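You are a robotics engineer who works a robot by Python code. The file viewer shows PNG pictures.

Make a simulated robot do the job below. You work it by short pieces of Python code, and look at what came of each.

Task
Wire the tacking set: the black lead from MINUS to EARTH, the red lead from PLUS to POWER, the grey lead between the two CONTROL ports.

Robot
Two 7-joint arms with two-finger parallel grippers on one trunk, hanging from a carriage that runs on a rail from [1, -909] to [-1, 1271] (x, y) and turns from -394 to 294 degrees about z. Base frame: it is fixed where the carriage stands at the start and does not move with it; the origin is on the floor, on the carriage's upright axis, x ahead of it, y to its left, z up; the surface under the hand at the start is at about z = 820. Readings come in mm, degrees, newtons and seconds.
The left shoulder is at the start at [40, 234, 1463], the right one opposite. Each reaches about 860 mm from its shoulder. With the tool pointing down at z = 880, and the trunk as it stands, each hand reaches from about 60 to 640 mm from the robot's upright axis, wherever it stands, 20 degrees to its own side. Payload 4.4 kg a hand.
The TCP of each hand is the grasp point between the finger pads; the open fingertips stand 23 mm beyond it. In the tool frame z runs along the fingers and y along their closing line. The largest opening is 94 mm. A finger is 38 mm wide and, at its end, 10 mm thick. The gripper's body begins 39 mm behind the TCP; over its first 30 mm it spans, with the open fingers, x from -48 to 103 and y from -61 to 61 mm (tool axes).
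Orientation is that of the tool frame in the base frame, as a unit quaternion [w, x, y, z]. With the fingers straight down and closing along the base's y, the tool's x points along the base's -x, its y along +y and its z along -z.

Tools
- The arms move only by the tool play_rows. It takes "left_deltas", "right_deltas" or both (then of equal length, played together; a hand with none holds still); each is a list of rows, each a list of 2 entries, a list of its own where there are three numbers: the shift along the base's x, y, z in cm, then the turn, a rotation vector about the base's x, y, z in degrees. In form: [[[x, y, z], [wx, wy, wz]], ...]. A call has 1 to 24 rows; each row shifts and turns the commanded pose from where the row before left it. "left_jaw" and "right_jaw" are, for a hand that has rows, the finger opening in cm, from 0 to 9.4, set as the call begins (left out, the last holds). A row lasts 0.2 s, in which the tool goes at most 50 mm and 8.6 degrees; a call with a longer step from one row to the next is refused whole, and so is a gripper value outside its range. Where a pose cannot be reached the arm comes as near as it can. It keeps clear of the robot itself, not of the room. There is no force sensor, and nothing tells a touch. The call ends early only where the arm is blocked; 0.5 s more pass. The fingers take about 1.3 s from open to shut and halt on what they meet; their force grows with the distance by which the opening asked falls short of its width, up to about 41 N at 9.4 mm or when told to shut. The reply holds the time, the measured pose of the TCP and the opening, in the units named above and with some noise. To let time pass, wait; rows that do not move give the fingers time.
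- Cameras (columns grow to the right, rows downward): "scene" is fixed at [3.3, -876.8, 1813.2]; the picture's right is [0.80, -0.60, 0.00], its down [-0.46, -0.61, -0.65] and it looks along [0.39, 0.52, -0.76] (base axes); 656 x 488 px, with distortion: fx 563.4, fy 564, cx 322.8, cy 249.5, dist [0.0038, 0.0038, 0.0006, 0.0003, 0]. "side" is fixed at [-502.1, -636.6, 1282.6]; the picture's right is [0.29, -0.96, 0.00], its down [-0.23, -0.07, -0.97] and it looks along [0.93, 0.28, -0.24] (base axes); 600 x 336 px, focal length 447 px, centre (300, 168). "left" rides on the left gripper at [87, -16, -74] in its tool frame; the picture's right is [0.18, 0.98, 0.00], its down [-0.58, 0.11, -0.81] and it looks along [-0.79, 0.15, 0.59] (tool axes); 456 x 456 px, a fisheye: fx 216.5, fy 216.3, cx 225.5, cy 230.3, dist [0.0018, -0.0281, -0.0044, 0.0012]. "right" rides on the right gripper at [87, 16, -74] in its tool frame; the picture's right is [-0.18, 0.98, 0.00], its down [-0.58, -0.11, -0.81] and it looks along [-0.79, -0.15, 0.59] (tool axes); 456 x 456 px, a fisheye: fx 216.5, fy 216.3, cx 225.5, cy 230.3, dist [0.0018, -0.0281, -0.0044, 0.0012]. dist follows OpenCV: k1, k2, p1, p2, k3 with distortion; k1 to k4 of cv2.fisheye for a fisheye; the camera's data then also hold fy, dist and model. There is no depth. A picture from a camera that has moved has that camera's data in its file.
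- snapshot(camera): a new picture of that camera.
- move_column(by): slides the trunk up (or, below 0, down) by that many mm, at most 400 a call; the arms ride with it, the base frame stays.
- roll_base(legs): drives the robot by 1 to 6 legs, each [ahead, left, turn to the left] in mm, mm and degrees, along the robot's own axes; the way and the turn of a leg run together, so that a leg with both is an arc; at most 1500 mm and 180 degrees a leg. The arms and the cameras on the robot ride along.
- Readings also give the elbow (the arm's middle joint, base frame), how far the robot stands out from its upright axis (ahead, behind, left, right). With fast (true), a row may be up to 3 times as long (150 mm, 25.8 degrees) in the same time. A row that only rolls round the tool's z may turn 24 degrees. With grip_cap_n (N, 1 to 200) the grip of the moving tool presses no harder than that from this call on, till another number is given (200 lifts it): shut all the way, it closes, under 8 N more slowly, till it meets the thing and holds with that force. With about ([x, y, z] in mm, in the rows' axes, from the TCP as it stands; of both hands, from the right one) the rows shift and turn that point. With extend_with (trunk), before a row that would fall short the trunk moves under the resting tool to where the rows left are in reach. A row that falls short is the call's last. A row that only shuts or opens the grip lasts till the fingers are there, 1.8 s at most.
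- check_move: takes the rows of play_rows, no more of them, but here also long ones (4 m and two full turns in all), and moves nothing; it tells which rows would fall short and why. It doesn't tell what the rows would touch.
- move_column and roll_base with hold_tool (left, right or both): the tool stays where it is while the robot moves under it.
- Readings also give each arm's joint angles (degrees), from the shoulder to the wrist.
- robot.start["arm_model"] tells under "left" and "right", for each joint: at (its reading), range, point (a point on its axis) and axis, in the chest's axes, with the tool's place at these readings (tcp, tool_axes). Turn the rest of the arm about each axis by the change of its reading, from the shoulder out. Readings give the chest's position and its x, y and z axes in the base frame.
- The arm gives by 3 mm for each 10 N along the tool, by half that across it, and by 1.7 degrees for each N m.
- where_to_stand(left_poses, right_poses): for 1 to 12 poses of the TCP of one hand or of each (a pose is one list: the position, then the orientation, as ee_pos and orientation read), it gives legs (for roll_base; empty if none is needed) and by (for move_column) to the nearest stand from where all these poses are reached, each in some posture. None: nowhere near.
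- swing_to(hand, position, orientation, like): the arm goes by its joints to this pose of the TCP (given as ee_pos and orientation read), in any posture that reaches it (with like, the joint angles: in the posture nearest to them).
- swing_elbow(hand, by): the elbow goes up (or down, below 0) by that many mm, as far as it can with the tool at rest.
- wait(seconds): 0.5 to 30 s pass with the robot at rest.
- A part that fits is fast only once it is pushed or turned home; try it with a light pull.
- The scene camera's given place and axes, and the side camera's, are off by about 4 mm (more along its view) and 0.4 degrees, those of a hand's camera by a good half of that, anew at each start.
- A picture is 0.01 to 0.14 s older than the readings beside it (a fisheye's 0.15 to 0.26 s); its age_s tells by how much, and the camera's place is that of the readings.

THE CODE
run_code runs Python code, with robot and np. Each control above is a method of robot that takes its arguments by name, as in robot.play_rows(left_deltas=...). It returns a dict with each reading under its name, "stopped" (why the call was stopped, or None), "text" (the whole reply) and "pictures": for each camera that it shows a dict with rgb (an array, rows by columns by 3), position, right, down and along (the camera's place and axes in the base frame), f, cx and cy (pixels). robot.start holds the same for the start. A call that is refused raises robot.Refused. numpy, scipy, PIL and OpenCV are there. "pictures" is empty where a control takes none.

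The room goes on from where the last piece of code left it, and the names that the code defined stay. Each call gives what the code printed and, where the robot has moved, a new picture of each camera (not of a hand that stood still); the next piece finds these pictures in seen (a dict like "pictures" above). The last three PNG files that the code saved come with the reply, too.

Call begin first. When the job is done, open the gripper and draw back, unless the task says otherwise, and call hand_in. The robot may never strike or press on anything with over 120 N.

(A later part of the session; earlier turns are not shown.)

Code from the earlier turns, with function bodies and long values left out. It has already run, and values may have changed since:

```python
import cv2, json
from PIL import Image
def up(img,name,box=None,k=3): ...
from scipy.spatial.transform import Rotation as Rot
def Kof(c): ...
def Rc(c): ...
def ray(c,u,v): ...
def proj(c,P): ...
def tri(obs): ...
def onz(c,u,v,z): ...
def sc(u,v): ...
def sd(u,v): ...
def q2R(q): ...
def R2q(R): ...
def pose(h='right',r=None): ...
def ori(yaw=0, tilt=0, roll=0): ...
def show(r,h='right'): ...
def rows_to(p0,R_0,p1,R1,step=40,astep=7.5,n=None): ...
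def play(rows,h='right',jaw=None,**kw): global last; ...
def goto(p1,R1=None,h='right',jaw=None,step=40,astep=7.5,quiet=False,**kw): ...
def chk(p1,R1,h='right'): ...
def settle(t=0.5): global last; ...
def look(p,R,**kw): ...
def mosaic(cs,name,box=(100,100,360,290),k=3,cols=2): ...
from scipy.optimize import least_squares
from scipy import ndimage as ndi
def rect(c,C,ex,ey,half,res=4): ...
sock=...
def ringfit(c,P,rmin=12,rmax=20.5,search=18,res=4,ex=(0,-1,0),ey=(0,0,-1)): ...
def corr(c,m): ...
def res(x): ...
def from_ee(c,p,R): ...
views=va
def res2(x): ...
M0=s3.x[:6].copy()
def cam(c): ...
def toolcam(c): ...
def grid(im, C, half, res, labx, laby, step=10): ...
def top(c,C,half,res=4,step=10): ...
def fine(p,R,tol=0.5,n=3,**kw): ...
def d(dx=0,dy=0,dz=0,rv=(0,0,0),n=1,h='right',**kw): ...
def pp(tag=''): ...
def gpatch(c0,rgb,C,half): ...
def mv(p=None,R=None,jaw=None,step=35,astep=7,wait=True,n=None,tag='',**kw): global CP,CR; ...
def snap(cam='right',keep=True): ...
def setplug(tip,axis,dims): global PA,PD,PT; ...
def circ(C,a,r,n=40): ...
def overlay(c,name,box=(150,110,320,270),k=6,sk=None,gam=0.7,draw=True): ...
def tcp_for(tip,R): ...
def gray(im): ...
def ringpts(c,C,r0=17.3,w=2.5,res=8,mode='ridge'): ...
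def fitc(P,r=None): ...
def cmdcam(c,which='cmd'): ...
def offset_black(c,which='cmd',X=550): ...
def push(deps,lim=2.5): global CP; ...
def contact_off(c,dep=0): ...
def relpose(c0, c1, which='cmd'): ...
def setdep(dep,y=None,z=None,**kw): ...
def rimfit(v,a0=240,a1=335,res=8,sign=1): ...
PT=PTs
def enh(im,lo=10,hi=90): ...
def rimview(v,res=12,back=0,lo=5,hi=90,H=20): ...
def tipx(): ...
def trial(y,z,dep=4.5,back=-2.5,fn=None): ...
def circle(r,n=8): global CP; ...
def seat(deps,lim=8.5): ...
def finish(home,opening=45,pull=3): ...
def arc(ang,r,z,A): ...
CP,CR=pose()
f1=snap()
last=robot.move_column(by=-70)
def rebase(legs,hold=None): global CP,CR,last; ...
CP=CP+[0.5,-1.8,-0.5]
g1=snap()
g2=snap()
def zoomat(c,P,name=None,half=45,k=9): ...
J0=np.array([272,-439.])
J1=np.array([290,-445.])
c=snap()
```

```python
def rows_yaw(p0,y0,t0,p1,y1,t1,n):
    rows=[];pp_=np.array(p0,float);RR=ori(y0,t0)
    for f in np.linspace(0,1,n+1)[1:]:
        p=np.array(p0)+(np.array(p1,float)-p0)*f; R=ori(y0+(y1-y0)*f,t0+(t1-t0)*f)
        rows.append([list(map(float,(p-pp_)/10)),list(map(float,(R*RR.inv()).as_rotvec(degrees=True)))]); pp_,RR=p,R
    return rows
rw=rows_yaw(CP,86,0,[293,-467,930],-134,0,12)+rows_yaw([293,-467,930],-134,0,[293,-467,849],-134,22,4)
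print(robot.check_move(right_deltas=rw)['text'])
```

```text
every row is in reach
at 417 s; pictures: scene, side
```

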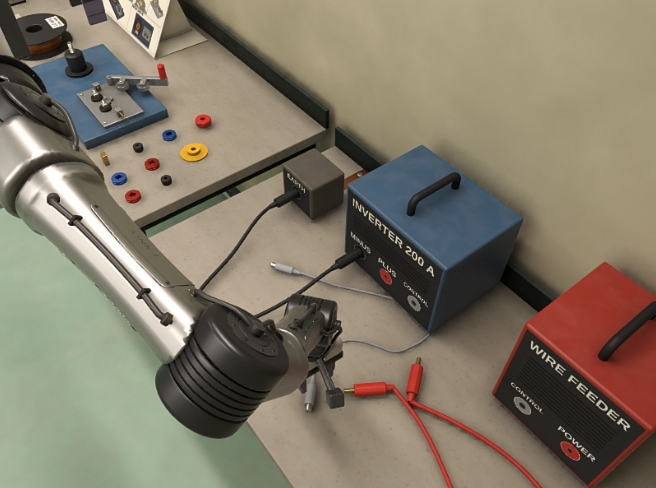

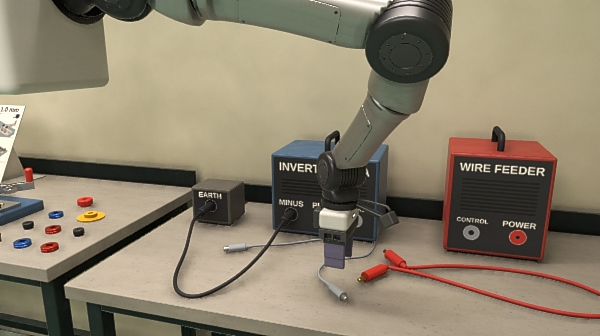

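```python
CP=CP+[-0.8,1.2,0.8]
mv([290,-470,940],ori(0,0),wait=False,jaw=40)
mv([265,-495,930],ori(-70,0),wait=False)
mv([250,-510,900],ori(-134,0)); print(last['right_joint angles'],last['right_elbow'])
g1=snap()
mv([293,-467,885],ori(-134,22)); print(last['right_joint angles'],last['right_elbow'])
g2=snap()
def plugview(c,Csh,hd,half=(50,22),res=12):
    a=np.array([np.cos(np.radians(hd)),np.sin(np.radians(hd)),0]); l=np.array([-a[1],a[0],0])
    C=np.asarray(Csh,float)-a*20
    return grid(rect(cam(c),C,a,-l,half,res),C,half,res,lambda x:x-20,lambda y:-y,5)
Image.fromarray(np.vstack([plugview(g,[268.5,-492.5,829],226) for g in (g1,g2)])).save('a.png')
```

```text
t=420.0 p=[ 287.8 -470.1  939. ] err=[-2.2 -0.1 -1. ] ypr=[ 0.11 -0.23  0.34] w=39.9 stop=None
 t=422.6 p=[ 264.5 -495.7  929.6] err=[-0.5 -0.7 -0.4] ypr=[-69.96   0.07   0.09] w=39.9 stop=None
 t=425.6 p=[ 247.5 -510.4  900.7] err=[-2.5 -0.4  0.7] ypr=[-133.95    0.     -0.  ] w=39.9 stop=None
[16.8, 82.3, -72.9, 104.6, 59.2, -40.3, 169.3] [71.1, -604.6, 1320.2]
 t=427.3 p=[ 291.6 -468.   884.6] err=[-1.4 -1.  -0.4] ypr=[-133.96   -0.19   21.98] w=39.9 stop=None
[16.1, 65.0, -59.1, 99.9, 50.5, -80.1, 172.2] [106.3, -564.3, 1224.7]
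at 427 s; pictures: scene, right, side, a.png
```

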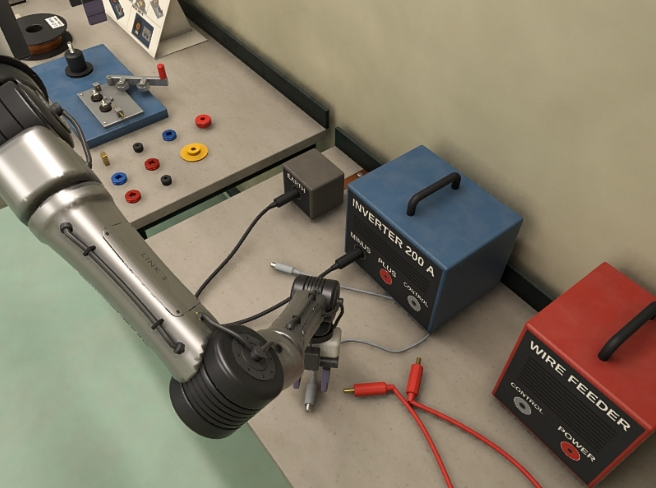

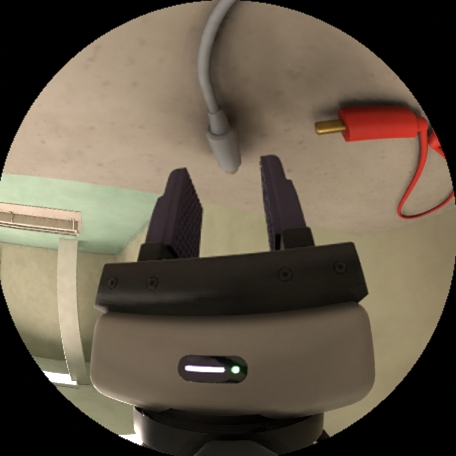

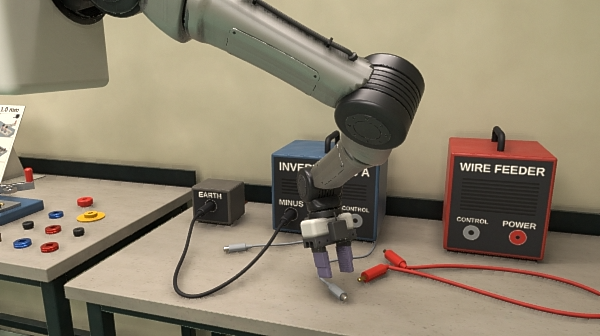

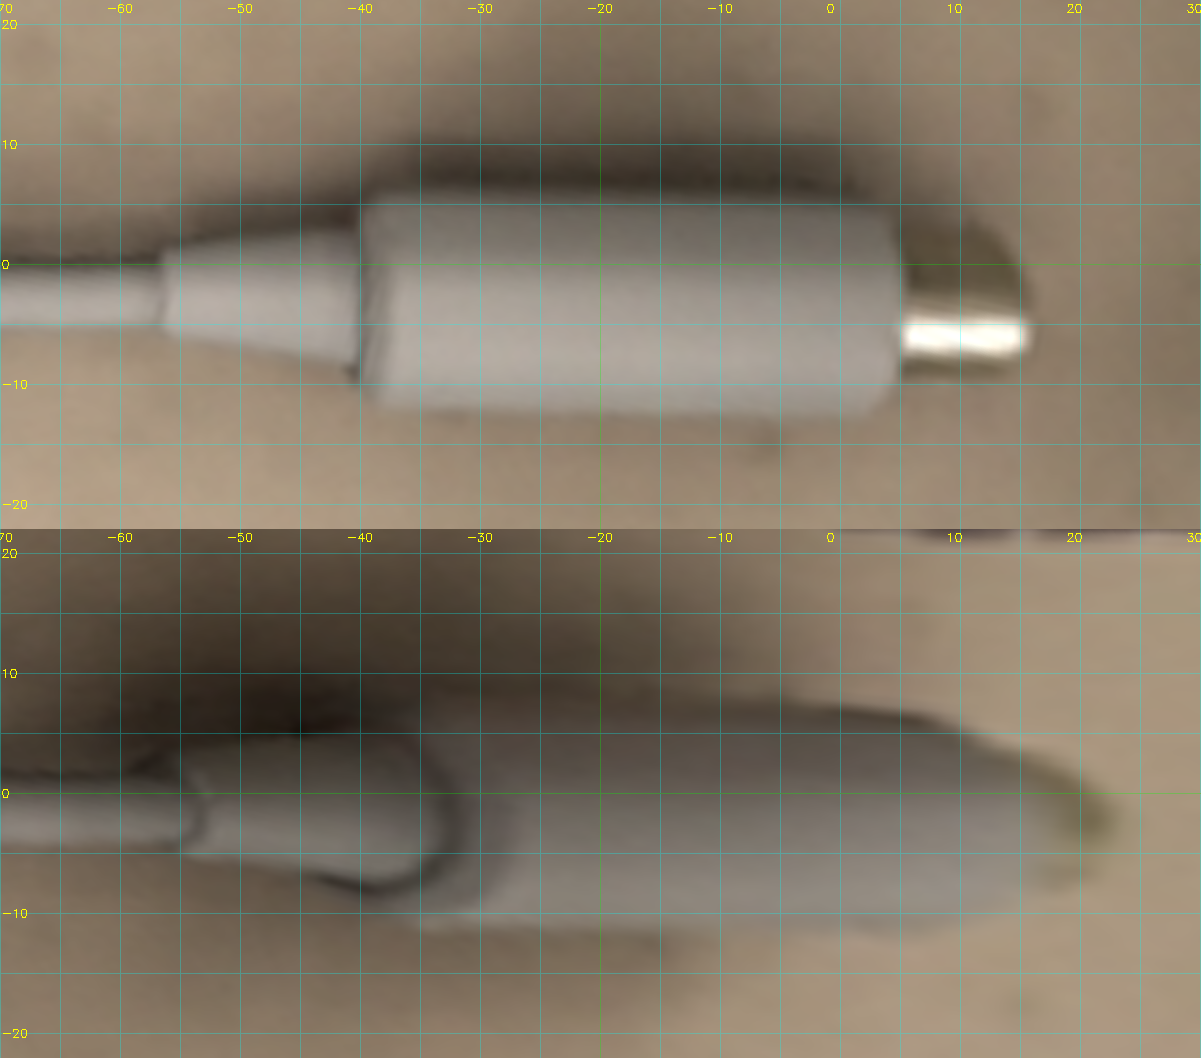

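```python
mv([290.3,-467.9,865],ori(-134.5,22),step=10)
mv([290.3,-467.9,850],step=5); print(last['right_joint angles'])
g0=snap()
mv(jaw=0,grip_cap_n=200); settle(.5); pp()
cg=snap()
GREY=dict(pin=12,rp=6,body=42,rb=9)
hd=np.radians(225.5); av=np.array([np.cos(hd),np.sin(hd),0])
setplug(np.array([265.3,-492.2,829])+12*av,av,GREY)
Image.fromarray(np.hstack([overlay(v,None,(190,130,280,240),8,gam=0.8) for v in (g0,cg)])).save('a.png')
```

```text
t=428.7 p=[ 289.9 -468.4  865.4] err=[-0.4 -0.5  0.4] ypr=[-134.5    -0.28   22.14] w=39.9 stop=None
 t=430.2 p=[ 288.6 -468.   850.9] err=[-1.7 -0.1  0.9] ypr=[-134.47   -0.14   22.07] w=39.9 stop=None
[15.0, 61.4, -59.7, 94.0, 48.6, -77.2, 171.2]
 t=431.4 p=[ 288.6 -468.1  851. ] err=[-1.7 -0.2  1. ] ypr=[-134.47   -0.14   22.07] w=17.5 stop=None
 431.9 [ 288.6 -468.1  851. ] [-134.47   -0.14   22.07] 17.5 [0.7, -3.1, 1392.6] None
tip in tool [-34.75   0.    37.26] axis [-0.93  0.    0.38]
at 432 s; pictures: scene, right, side, a.png
```

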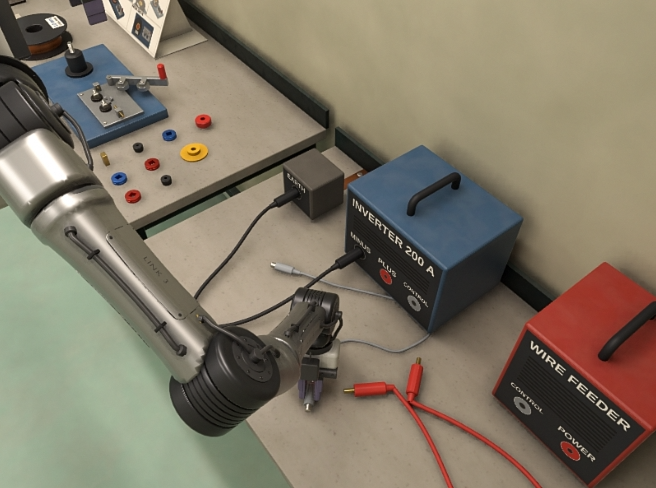

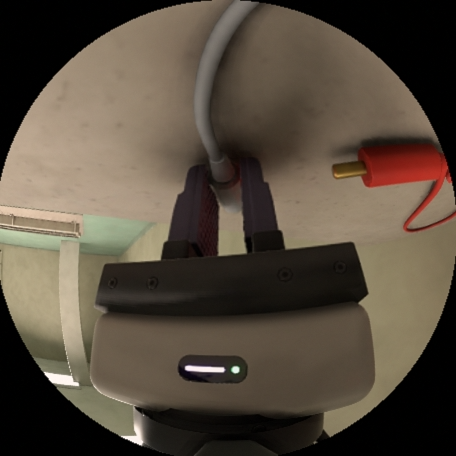

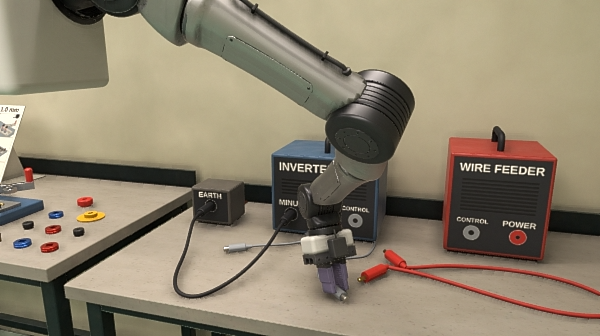

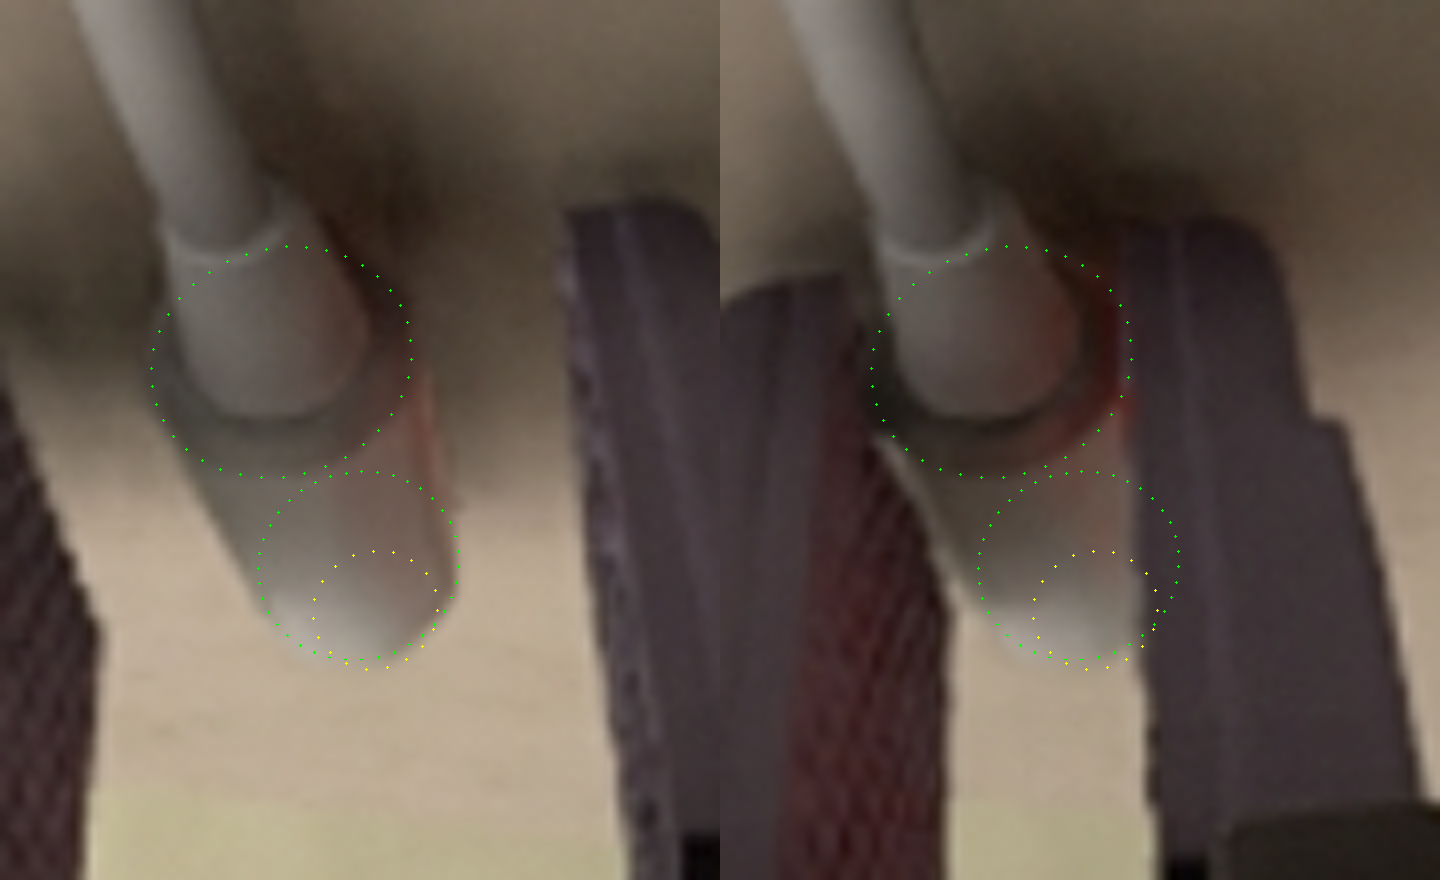

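```python
mv([300,-470,900],step=12,wait=False)
mv([345,-530,995],ori(-95,22),step=15)
rebase([[0,-230,0]],hold='right')
c=snap(); overlay(c,'a.png',(190,130,280,240),8,gam=0.8)
```

```text
t=433.4 p=[ 299.5 -469.9  900. ] err=[-0.5  0.1  0. ] ypr=[-134.47   -0.14   22.07] w=17.5 stop=None
 t=436.0 p=[ 343.5 -530.5  995. ] err=[-1.5 -0.5  0. ] ypr=[-95.12   0.02  22.36] w=17.5 stop=None
None [0.6, -235.3, 0.2] [1.0, -236.3, 1393.1]
t=442.2 right p=[ 343.2 -531.6  996.2] yaw/roll/tilt=-95.1,0.0,22.4 w=17.5 stopped=None j=[29.1, 51.8, -62.5, 122.1, 39.7, -108.3, 156.0]
at 442 s; pictures: scene, right, left, side, a.png
```

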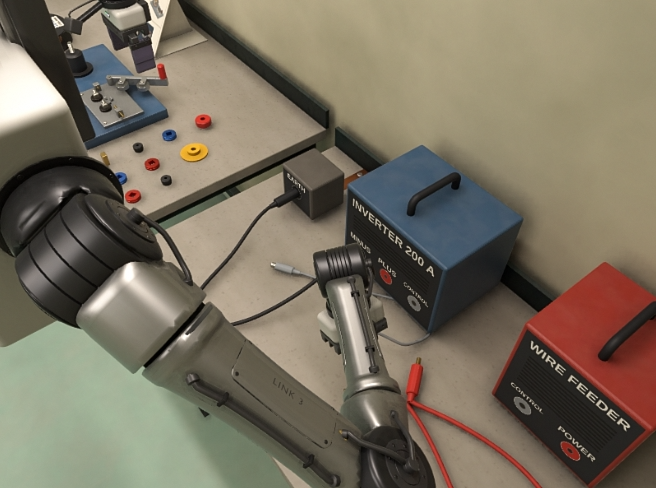

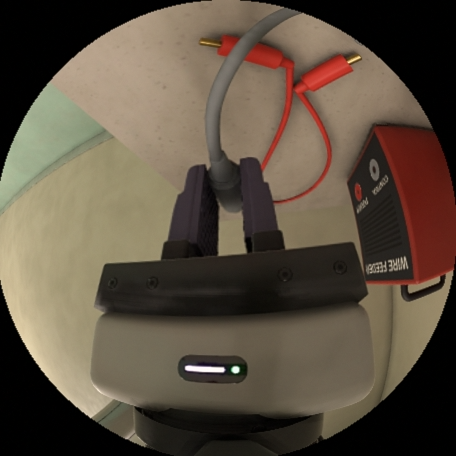

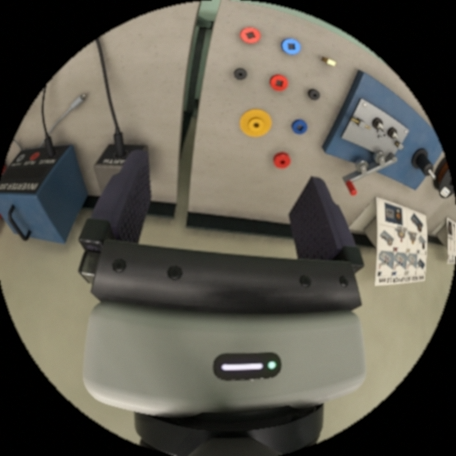

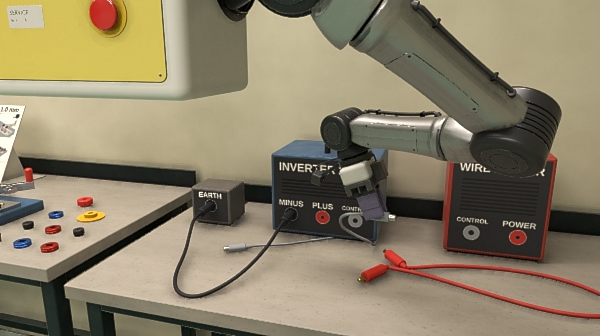

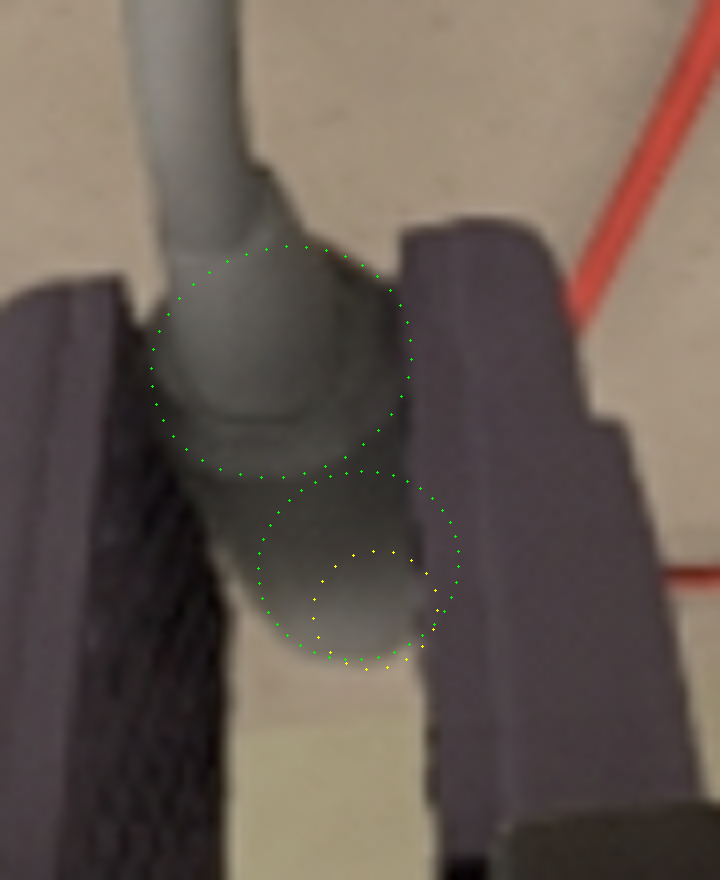

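```python
cair=c; print(rimfit(c),last['right_elbow'])
Rg=ori(0,22)
mv([420,-660,985],ori(-45,22),step=14)
s1=snap('side')
mv([465,-730,925],ori(-8,22),step=10)
SK=np.array([550,-740,879.8])
mv(tcp_for(SK+[-22,0,0],Rg),Rg,step=6); print(last['right_elbow'])
c=snap(); overlay(c,'a.png',(170,130,300,260),7,sk=SK,gam=0.8)
s2_=snap('side'); mosaic([s1,s2_],'b.png',(320,130,560,310),3.5,2)
```

```text
(np.float64(-0.5411182236319553), np.float64(0.32239781181926114), np.float64(0.14817187081753477)) [178.2, -747.9, 1178.5]
 t=445.6 p=[ 421.9 -662.2  983.7] err=[ 1.9 -2.2 -1.3] ypr=[-44.9   -0.08  21.85] w=17.5 stop=None
 t=448.7 p=[ 463.9 -731.5  924.2] err=[-1.1 -1.5 -0.8] ypr=[-8.08 -0.08 21.86] w=17.5 stop=None
 t=450.7 p=[ 482.1 -741.5  900.6] err=[ 0.27 -1.5  -0.73] ypr=[-0.56  0.11 22.01] w=17.5 stop=None
[167.1, -794.9, 1246.5]
at 451 s; pictures: scene, right, side, a.png, b.png
```

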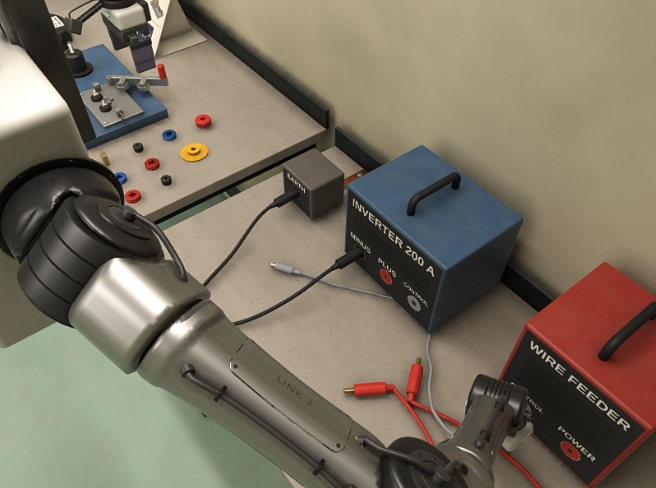

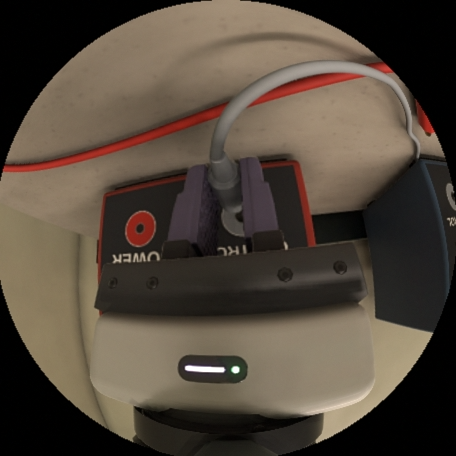

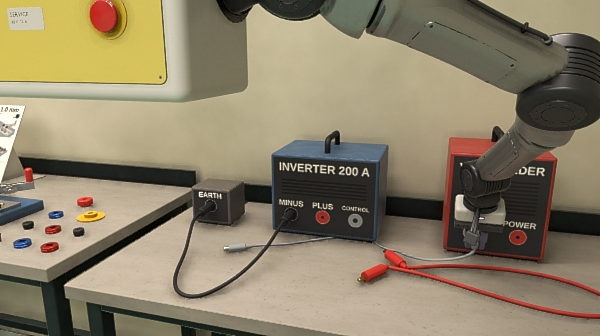

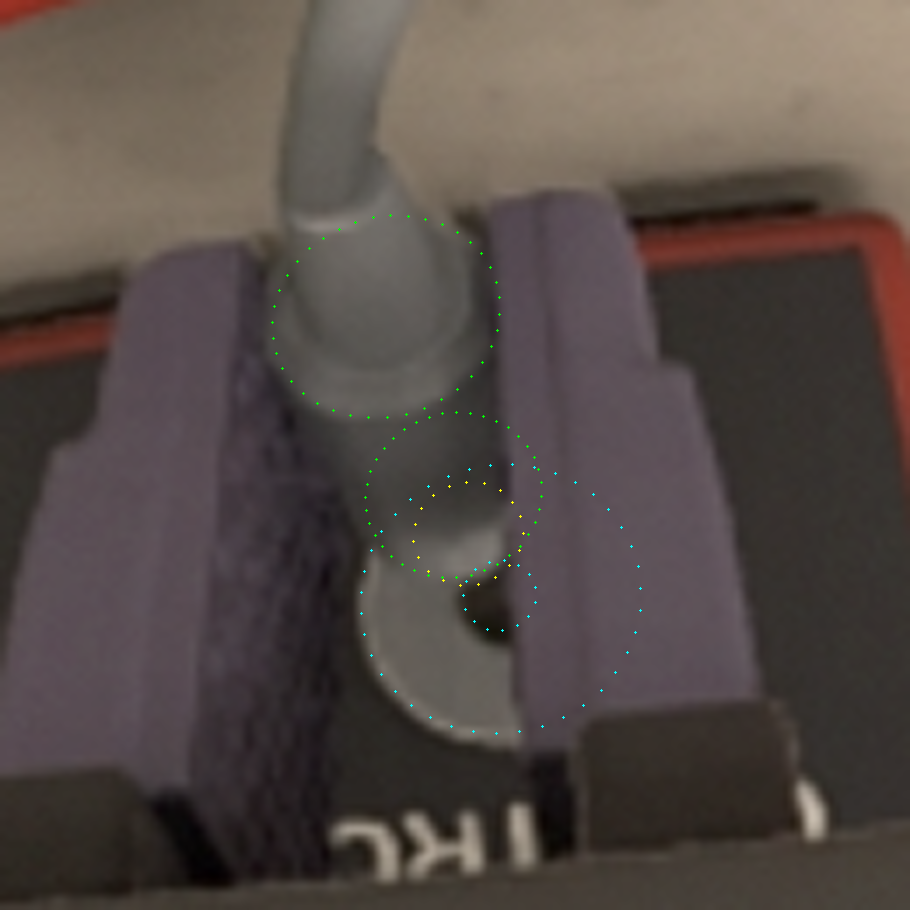

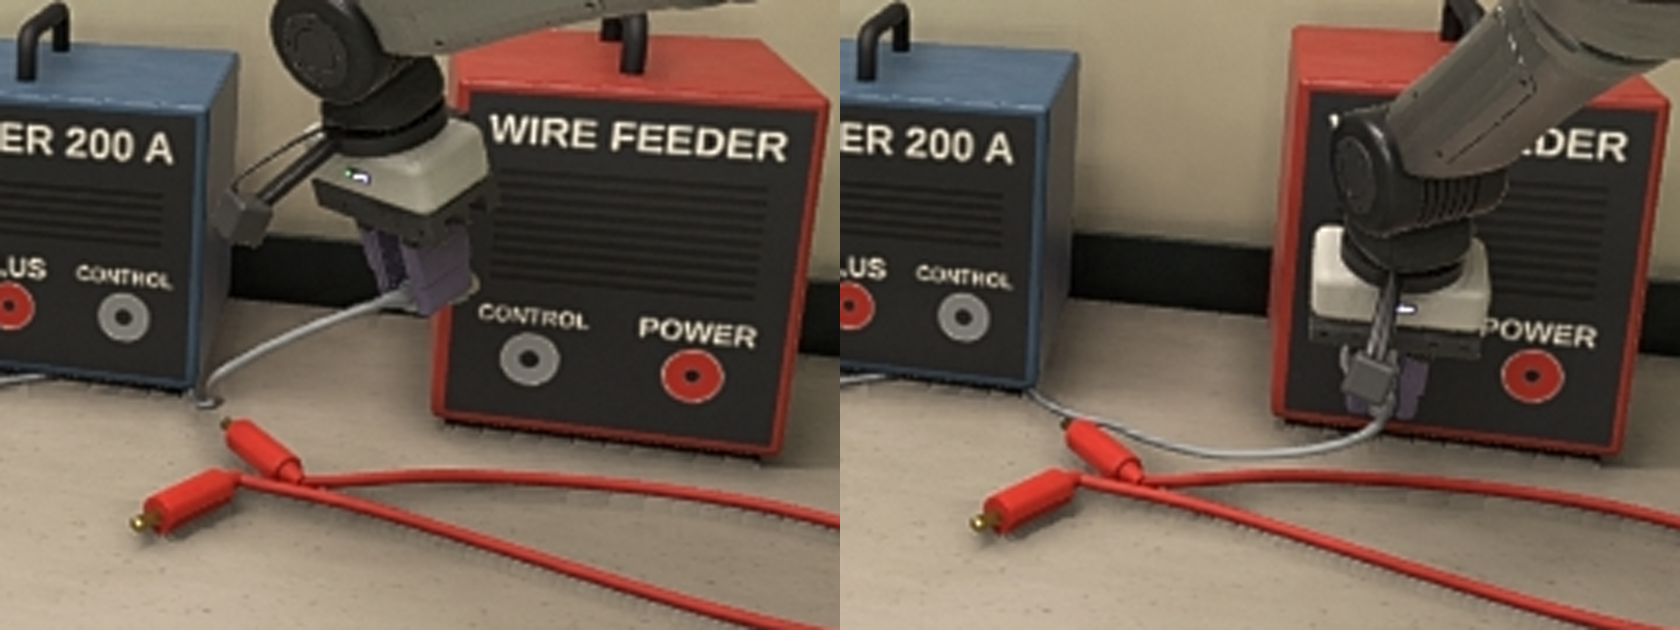

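```python
def edgepts(cc,C,r0=18.2,w=3.5,res=8,ch=None):
    H=26; im=rect(cc,C,[0,-1,0],[0,0,-1],H,res).astype(np.float32); g=im.mean(2) if ch is None else im[...,ch]
    g=ndi.gaussian_filter(g,1.5); rr=np.arange(r0-w,r0+w,.05); out=[]
    for t in np.radians(np.arange(0,360,4)):
        v=-np.gradient(ndi.map_coordinates(g,[(rr*np.sin(t)+H)*res,(rr*np.cos(t)+H)*res],order=1))
        wv=np.clip(v-v.max()*.4,0,None); out.append((t,(wv*rr).sum()/max(wv.sum(),1e-6),v.max()*20))
    return np.array(out)
for v,k,ch in ((views[3],'ctlI',None),(f1,'ctlF',None),(views[4],'plus',0),(f1,'power',0)):
    P=edgepts(cam(v),sock[k],ch=ch); print(k,fitc(P))
RR={'grey':18.2,'red':18.1}
def offset_edge(c,kind,dep=None,a0=272,a1=14):
    p,R=c['cmd']; p=p.copy()
    if dep is not None: p[0]=550+dep-R.apply(PT)[0]
    cc=corr(from_ee(c,p,R),M0); tip=p+R.apply(PT); C=np.array([550,tip[1],tip[2]])
    P=edgepts(cc,C,ch=0 if kind=='red' else None); a=np.degrees(P[:,0]); ok=((a>a0)|(a<a1))&(P[:,2]>8)
    q,sdv=fitc(P[ok],RR[kind]); return np.array([0,-q[0],-q[1]]),ok.sum(),round(sdv,2)
CR=Rot.from_euler('z',-0.45,degrees=True)*CR; CP=CP+[0,-1.5,-0.7]
mv(tcp_for(SK+[-4,0,0],Rg),Rg,step=6)
c=snap(); overlay(c,'a.png',(170,130,300,260),7,sk=SK,gam=0.8); print(offset_edge(c,'grey'))
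Image.fromarray(np.hstack([rimview(v,lo=20,hi=190) for v in (cair,c)])).save('b.png')
```

```text
ctlI (array([ 0.16, -0.02, 18.35]), np.float64(0.16248301625451872))
ctlF (array([ 1.23,  0.05, 18.41]), np.float64(0.14574315381681568))
plus (array([ 0.07, -0.18, 18.34]), np.float64(0.15769506994850474))
power (array([ 1.14,  0.22, 18.39]), np.float64(0.18036885408037875))
 t=452.3 p=[ 500.5 -738.7  900.7] err=[ 0.67  1.3  -0.63] ypr=[-0.    0.   22.01] w=17.5 stop=None
(array([0.  , 2.52, 2.29]), np.int64(25), np.float64(0.92))
at 452 s; pictures: scene, right, side, a.png, b.png
```

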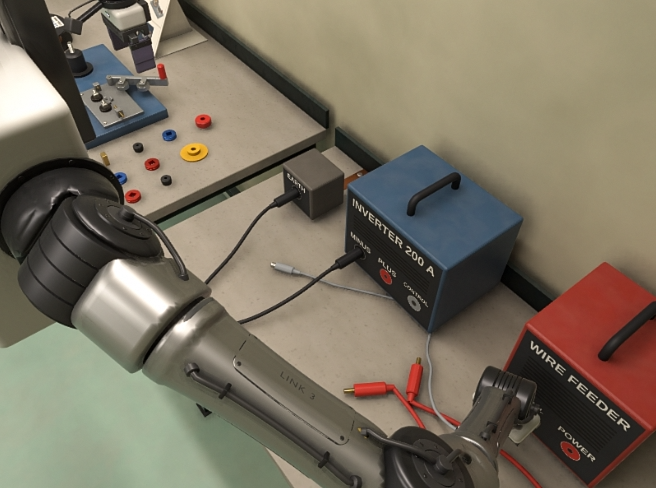

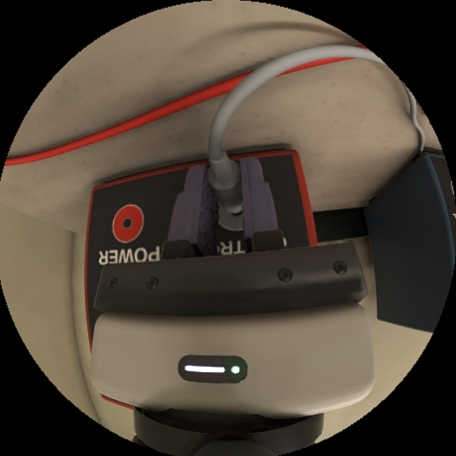

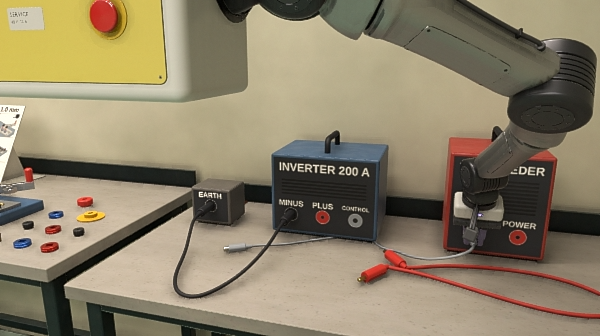

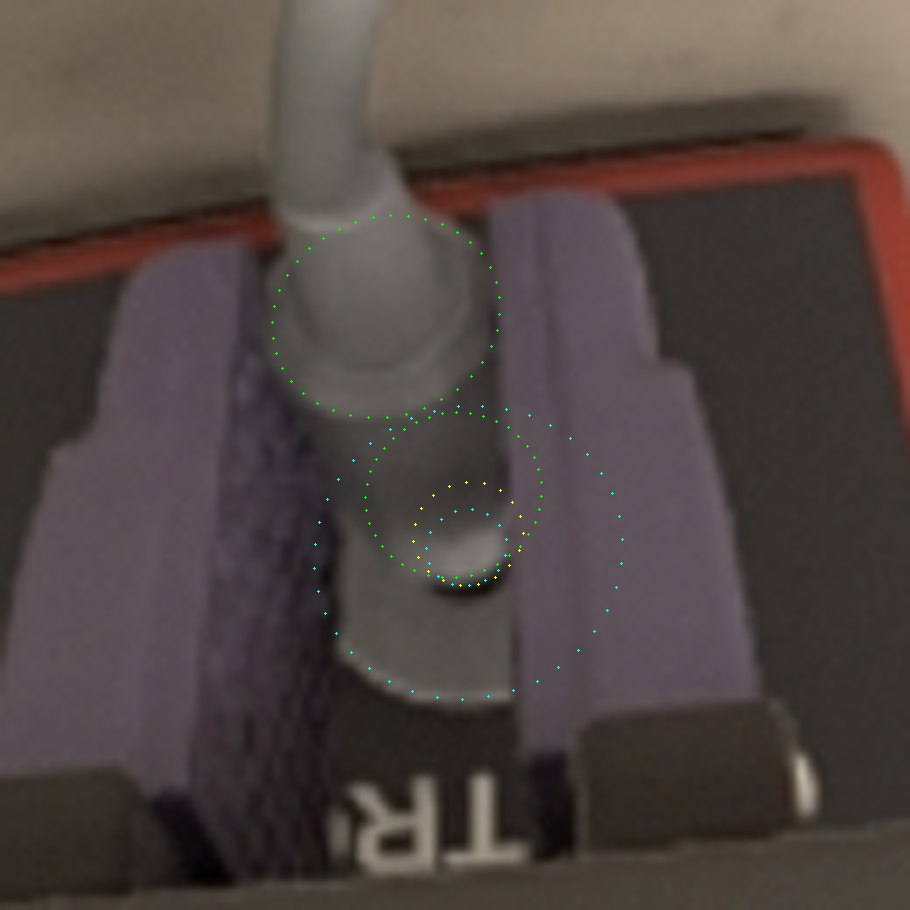

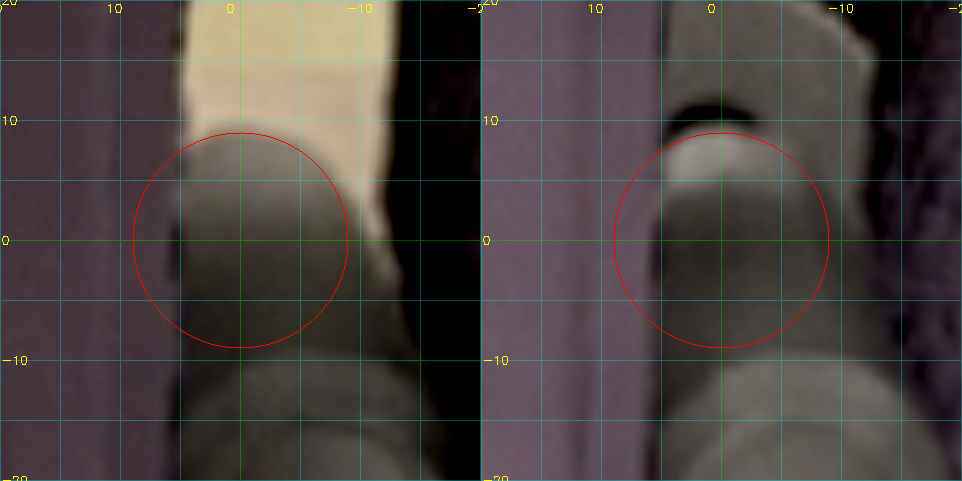

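```python
RR={'grey':18.38,'red':18.36}
def locate(c,rings,which='cmd',iters=2):
    # rings: (centre, kind, a0, a1); returns the TCP place that fits them
    p,R=c[which]; p=p.copy()
    for it in range(iters):
        cc=corr(from_ee(c,p,R),M0); UV=[];CC=[];Rr=[]
        for C,kind,a0,a1 in rings:
            C=np.asarray(C,float)
            if kind=='black': P=ringpts(cc,C,17.65,3); r0=17.65; th=10
            else: P=edgepts(cc,C,18.4,3,ch=0 if kind=='red' else None); r0=RR[kind]; th=8
            a=np.degrees(P[:,0]); ok=(((a-a0)%360)<=((a1-a0)%360 or 360))&(P[:,2]>th); P=P[ok]
            X=C+np.c_[np.zeros(len(P)),-P[:,1]*np.cos(P[:,0]),-P[:,1]*np.sin(P[:,0])]
            UV+= [(x-cc['position'])/np.linalg.norm(x-cc['position']) for x in X]; CC+=[C]*len(P); Rr+=[r0]*len(P)
        D=np.array(UV);CC=np.array(CC);Rr=np.array(Rr)
        def f(t):
            o=cc['position']+t; X=o+D*((CC[:,0]-o[0])/D[:,0])[:,None]
            return np.r_[np.linalg.norm(X-CC,axis=1)-Rr,t[0]*0.1]
        s_=least_squares(f,np.zeros(3),loss='cauchy',f_scale=0.25); p=p+s_.x
    return p,R,np.std(s_.fun),len(D)
RF=[([550,-740,879.8],'grey',260,312),([550,-839.85,879.8],'red',0,0)]
def tiperr(c,rings):
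    p,R,sdv,n=locate(c,rings); e=p+R.apply(PT)-np.asarray(rings[0][0],float); print('   tip rel. socket',e,'hand-cmd',p-c['cmd'][0],round(sdv,2),n); return e
tiperr(views[-2],[([550,-740,879.8],'grey',275,5),RF[1]]); tiperr(c,RF)
```

```text
tip rel. socket [-22.03  -2.12  -1.29] hand-cmd [-0.03 -2.12 -1.29] 0.17 113
   tip rel. socket [-4.07  0.78 -0.35] hand-cmd [-0.07  0.78 -0.35] 0.19 104
at 452 s; pictures: none, as the robot has not moved
```

```python
setdep(-1.5,CP[1]-0.2,CP[2]+0.2)
c=snap(); tiperr(c,RF)
setdep(3)
c=snap(); e=tiperr(c,RF)
for r in (0.7,1.2,1.7):
    if e[0]>1.6: break
    circle(r); c=snap(); e=tiperr(c,RF)
overlay(c,'a.png',(170,130,300,260),7,gam=0.8)
```

```text
t=453.7 p=[ 502.4 -739.9  901.9] err=[0.07 0.3  0.37] ypr=[-0.    0.   22.01] w=17.5 stop=None
   tip rel. socket [-0.68 -0.16  0.17] hand-cmd [ 0.82  0.04 -0.03] 0.15 104
 t=455.2 p=[ 507.8 -739.5  900.4] err=[ 0.97  0.7  -1.13] ypr=[ 0.16  0.2  21.79] w=17.5 stop=None
   tip rel. socket [ 2.55  1.04 -0.39] hand-cmd [-0.45  1.24 -0.59] 0.17 104
at 455 s; pictures: scene, right, side, a.png
```

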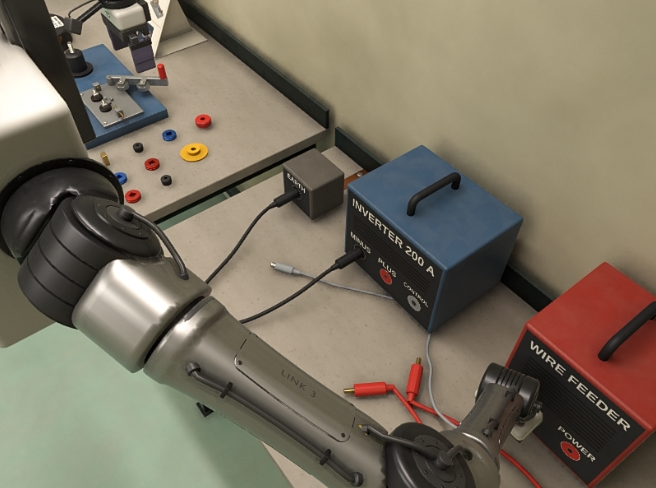

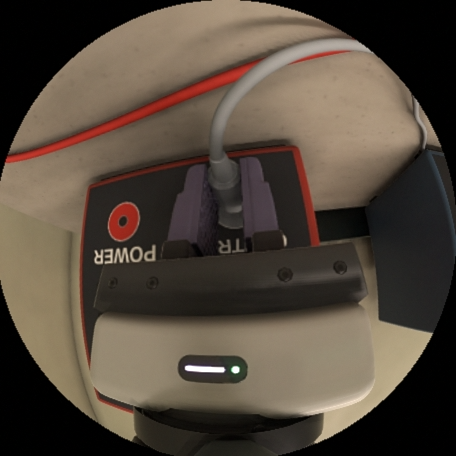

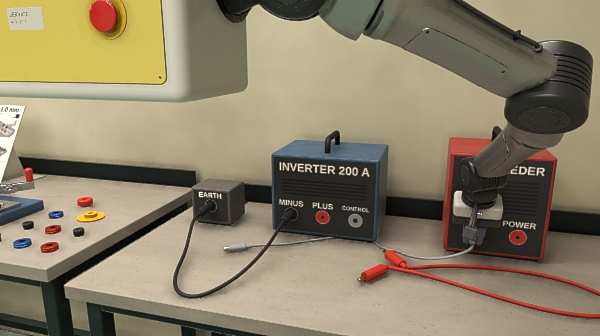

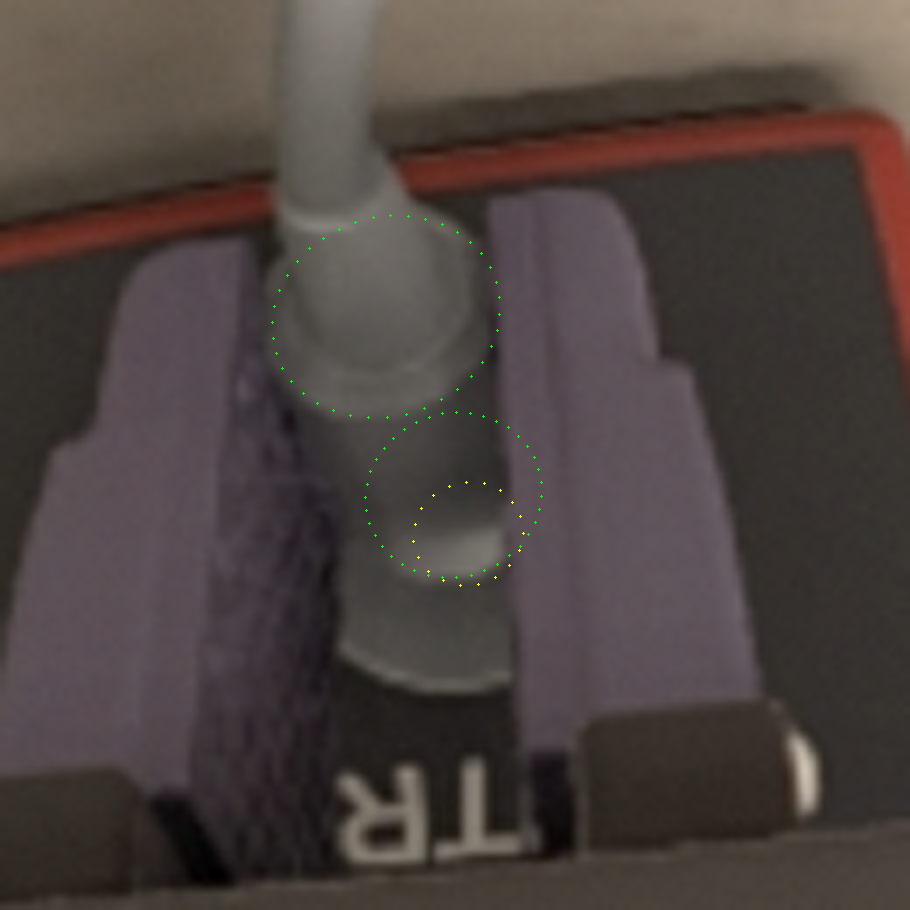

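```python
for dep in (5,6.5,8):
    setdep(dep,CP[1]+(0.5 if dep==5 else 0)); c=snap(); e=tiperr(c,RF)
    if e[0]>6.2: break
```

```text
t=456.4 p=[ 507.6 -739.6  901.8] err=[-1.23  0.1   0.27] ypr=[ 0.13  0.09 21.68] w=17.5 stop=None
   tip rel. socket [ 3.7   1.01 -0.34] hand-cmd [-1.3   0.71 -0.54] 0.16 104
 t=457.3 p=[ 508.  -739.6  901.8] err=[-2.33  0.1   0.27] ypr=[ 0.13  0.09 21.68] w=17.5 stop=None
   tip rel. socket [ 4.27  0.84 -0.38] hand-cmd [-2.23  0.54 -0.58] 0.15 104
 t=458.1 p=[ 509.2 -739.1  900.3] err=[-2.63  0.6  -1.23] ypr=[ 0.13  0.09 21.56] w=17.5 stop=None
   tip rel. socket [ 4.96  1.05 -0.29] hand-cmd [-3.04  0.75 -0.49] 0.19 104
at 458 s; pictures: scene, side
```

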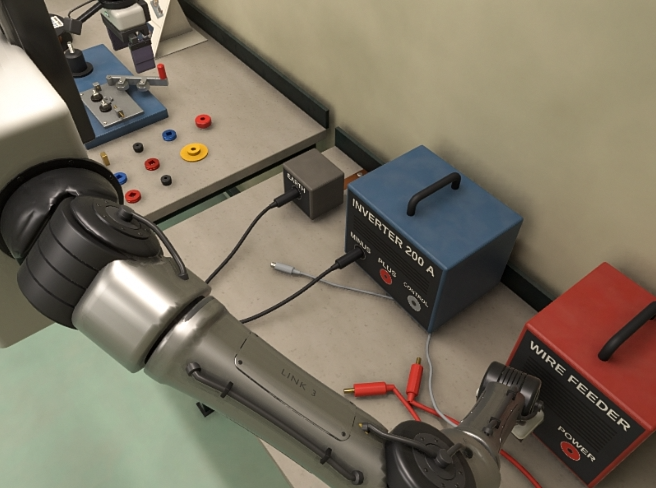

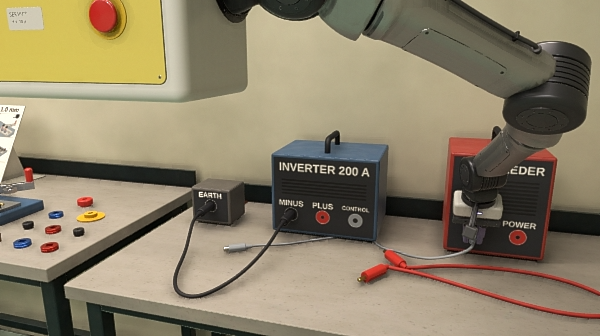

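```python
setdep(10); c=snap(); e=tiperr(c,RF)
setdep(e[0]-1.5,step=3); c=snap(); e2=tiperr(c,RF)
setdep(e2[0],step=3)
parkF=(CP.copy(),CR,PT.copy(),PA.copy(),e2[0])
mv(jaw=40); settle(.5)
c=snap(); a=overlay(c,None,(170,130,300,260),6,gam=0.8)
mv(CP+[-6,0,40],step=12)
mv([450,-700,980],ori(0,15))
c=snap(); Image.fromarray(np.hstack([a,zoomat(c,[530,-740,880],half=65,k=6)])).save('a.png')
```

```text
t=459.1 p=[ 510.7 -738.5  901.7] err=[-3.13  1.2   0.17] ypr=[ 0.27  0.18 21.79] w=17.5 stop=None
   tip rel. socket [ 7.5   0.72 -0.62] hand-cmd [-2.5   0.42 -0.82] 0.18 104
 t=460.2 p=[ 510.6 -738.5  901.6] err=[0.77 1.2  0.07] ypr=[ 0.27  0.18 21.9 ] w=17.5 stop=None
   tip rel. socket [ 7.59  0.63 -0.53] hand-cmd [ 1.59  0.33 -0.73] 0.15 104
 t=461.1 p=[ 510.6 -738.5  901.6] err=[-0.82  1.2   0.07] ypr=[ 0.27  0.18 21.9 ] w=17.5 stop=None
 t=462.6 p=[ 512.5 -739.   900. ] err=[ 1.08  0.7  -1.53] ypr=[ 0.27  0.18 21.9 ] w=40.5 stop=None
 t=464.8 p=[ 506.2 -739.7  943. ] err=[0.78 0.   1.47] ypr=[ 0.16  0.2  22.01] w=40.5 stop=None
 t=466.5 p=[ 450.9 -700.1  980.4] err=[ 0.9 -0.1  0.4] ypr=[ 0.13  0.1  14.82] w=40.5 stop=None
at 467 s; pictures: scene, right, side, a.png
```

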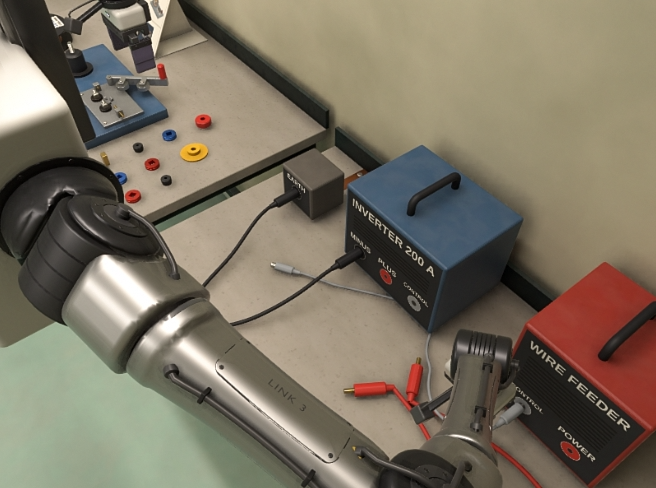

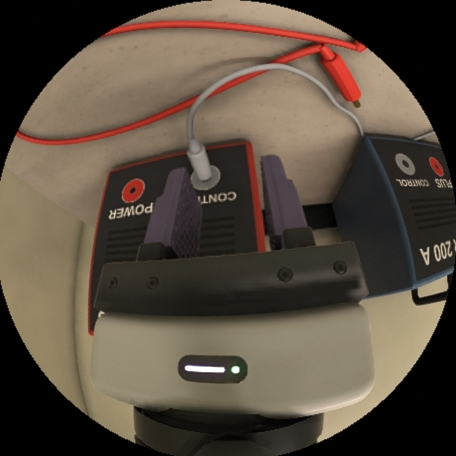

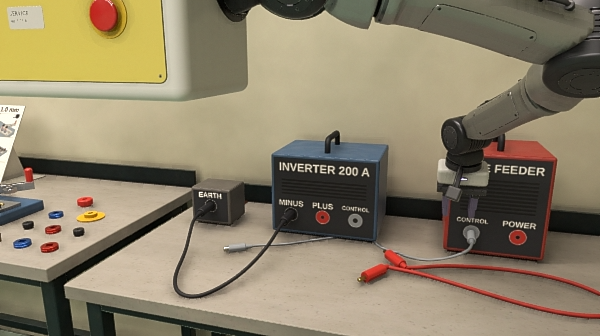

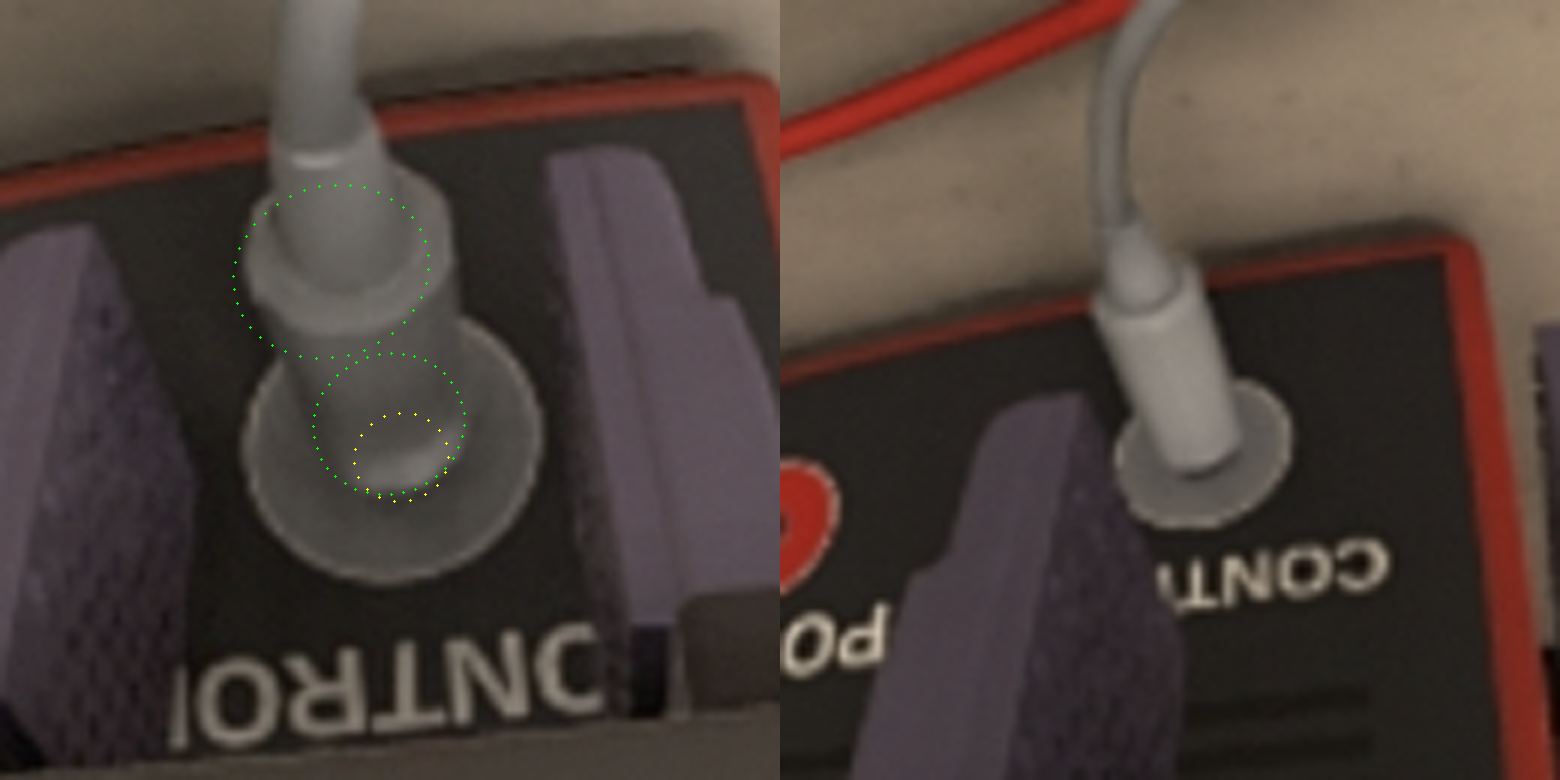

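```python
mv([400,-620,1020],ori(0,0))
rebase([[0,280,0]])
mv([410,-260,980],ori(60,0),wait=False)
mv([416,-199,920],ori(122,-5),jaw=40)
c=snap(); Image.fromarray(top(cam(c),[410,-215,829],(70,60),6,10)).save('a.png')
```

```text
t=468.1 p=[ 401.2 -619.4 1019.1] err=[ 1.2  0.6 -0.9] ypr=[ 0.69 -0.12  0.11] w=40.5 stop=None
None [3.0, 42.5, 0.2] [-1.4, 41.4, 1394.1]
t=471.3 right p=[ 401.4 -341.  1020. ] yaw/roll/tilt=0.7,-0.1,0.1 w=40.5 stopped=None j=[48.9, 70.1, -77.1, 112.2, 66.9, -71.5, 43.8]
 t=473.6 p=[ 409.3 -259.7  980.8] err=[-0.7  0.3  0.8] ypr=[60.    0.06 -0.1 ] w=40.5 stop=None
 t=476.2 p=[ 415.5 -197.7  919.1] err=[-0.5  1.3 -0.9] ypr=[122.05  -0.12  -5.18] w=40.5 stop=None
at 476 s; pictures: scene, right, left, side, a.png
```

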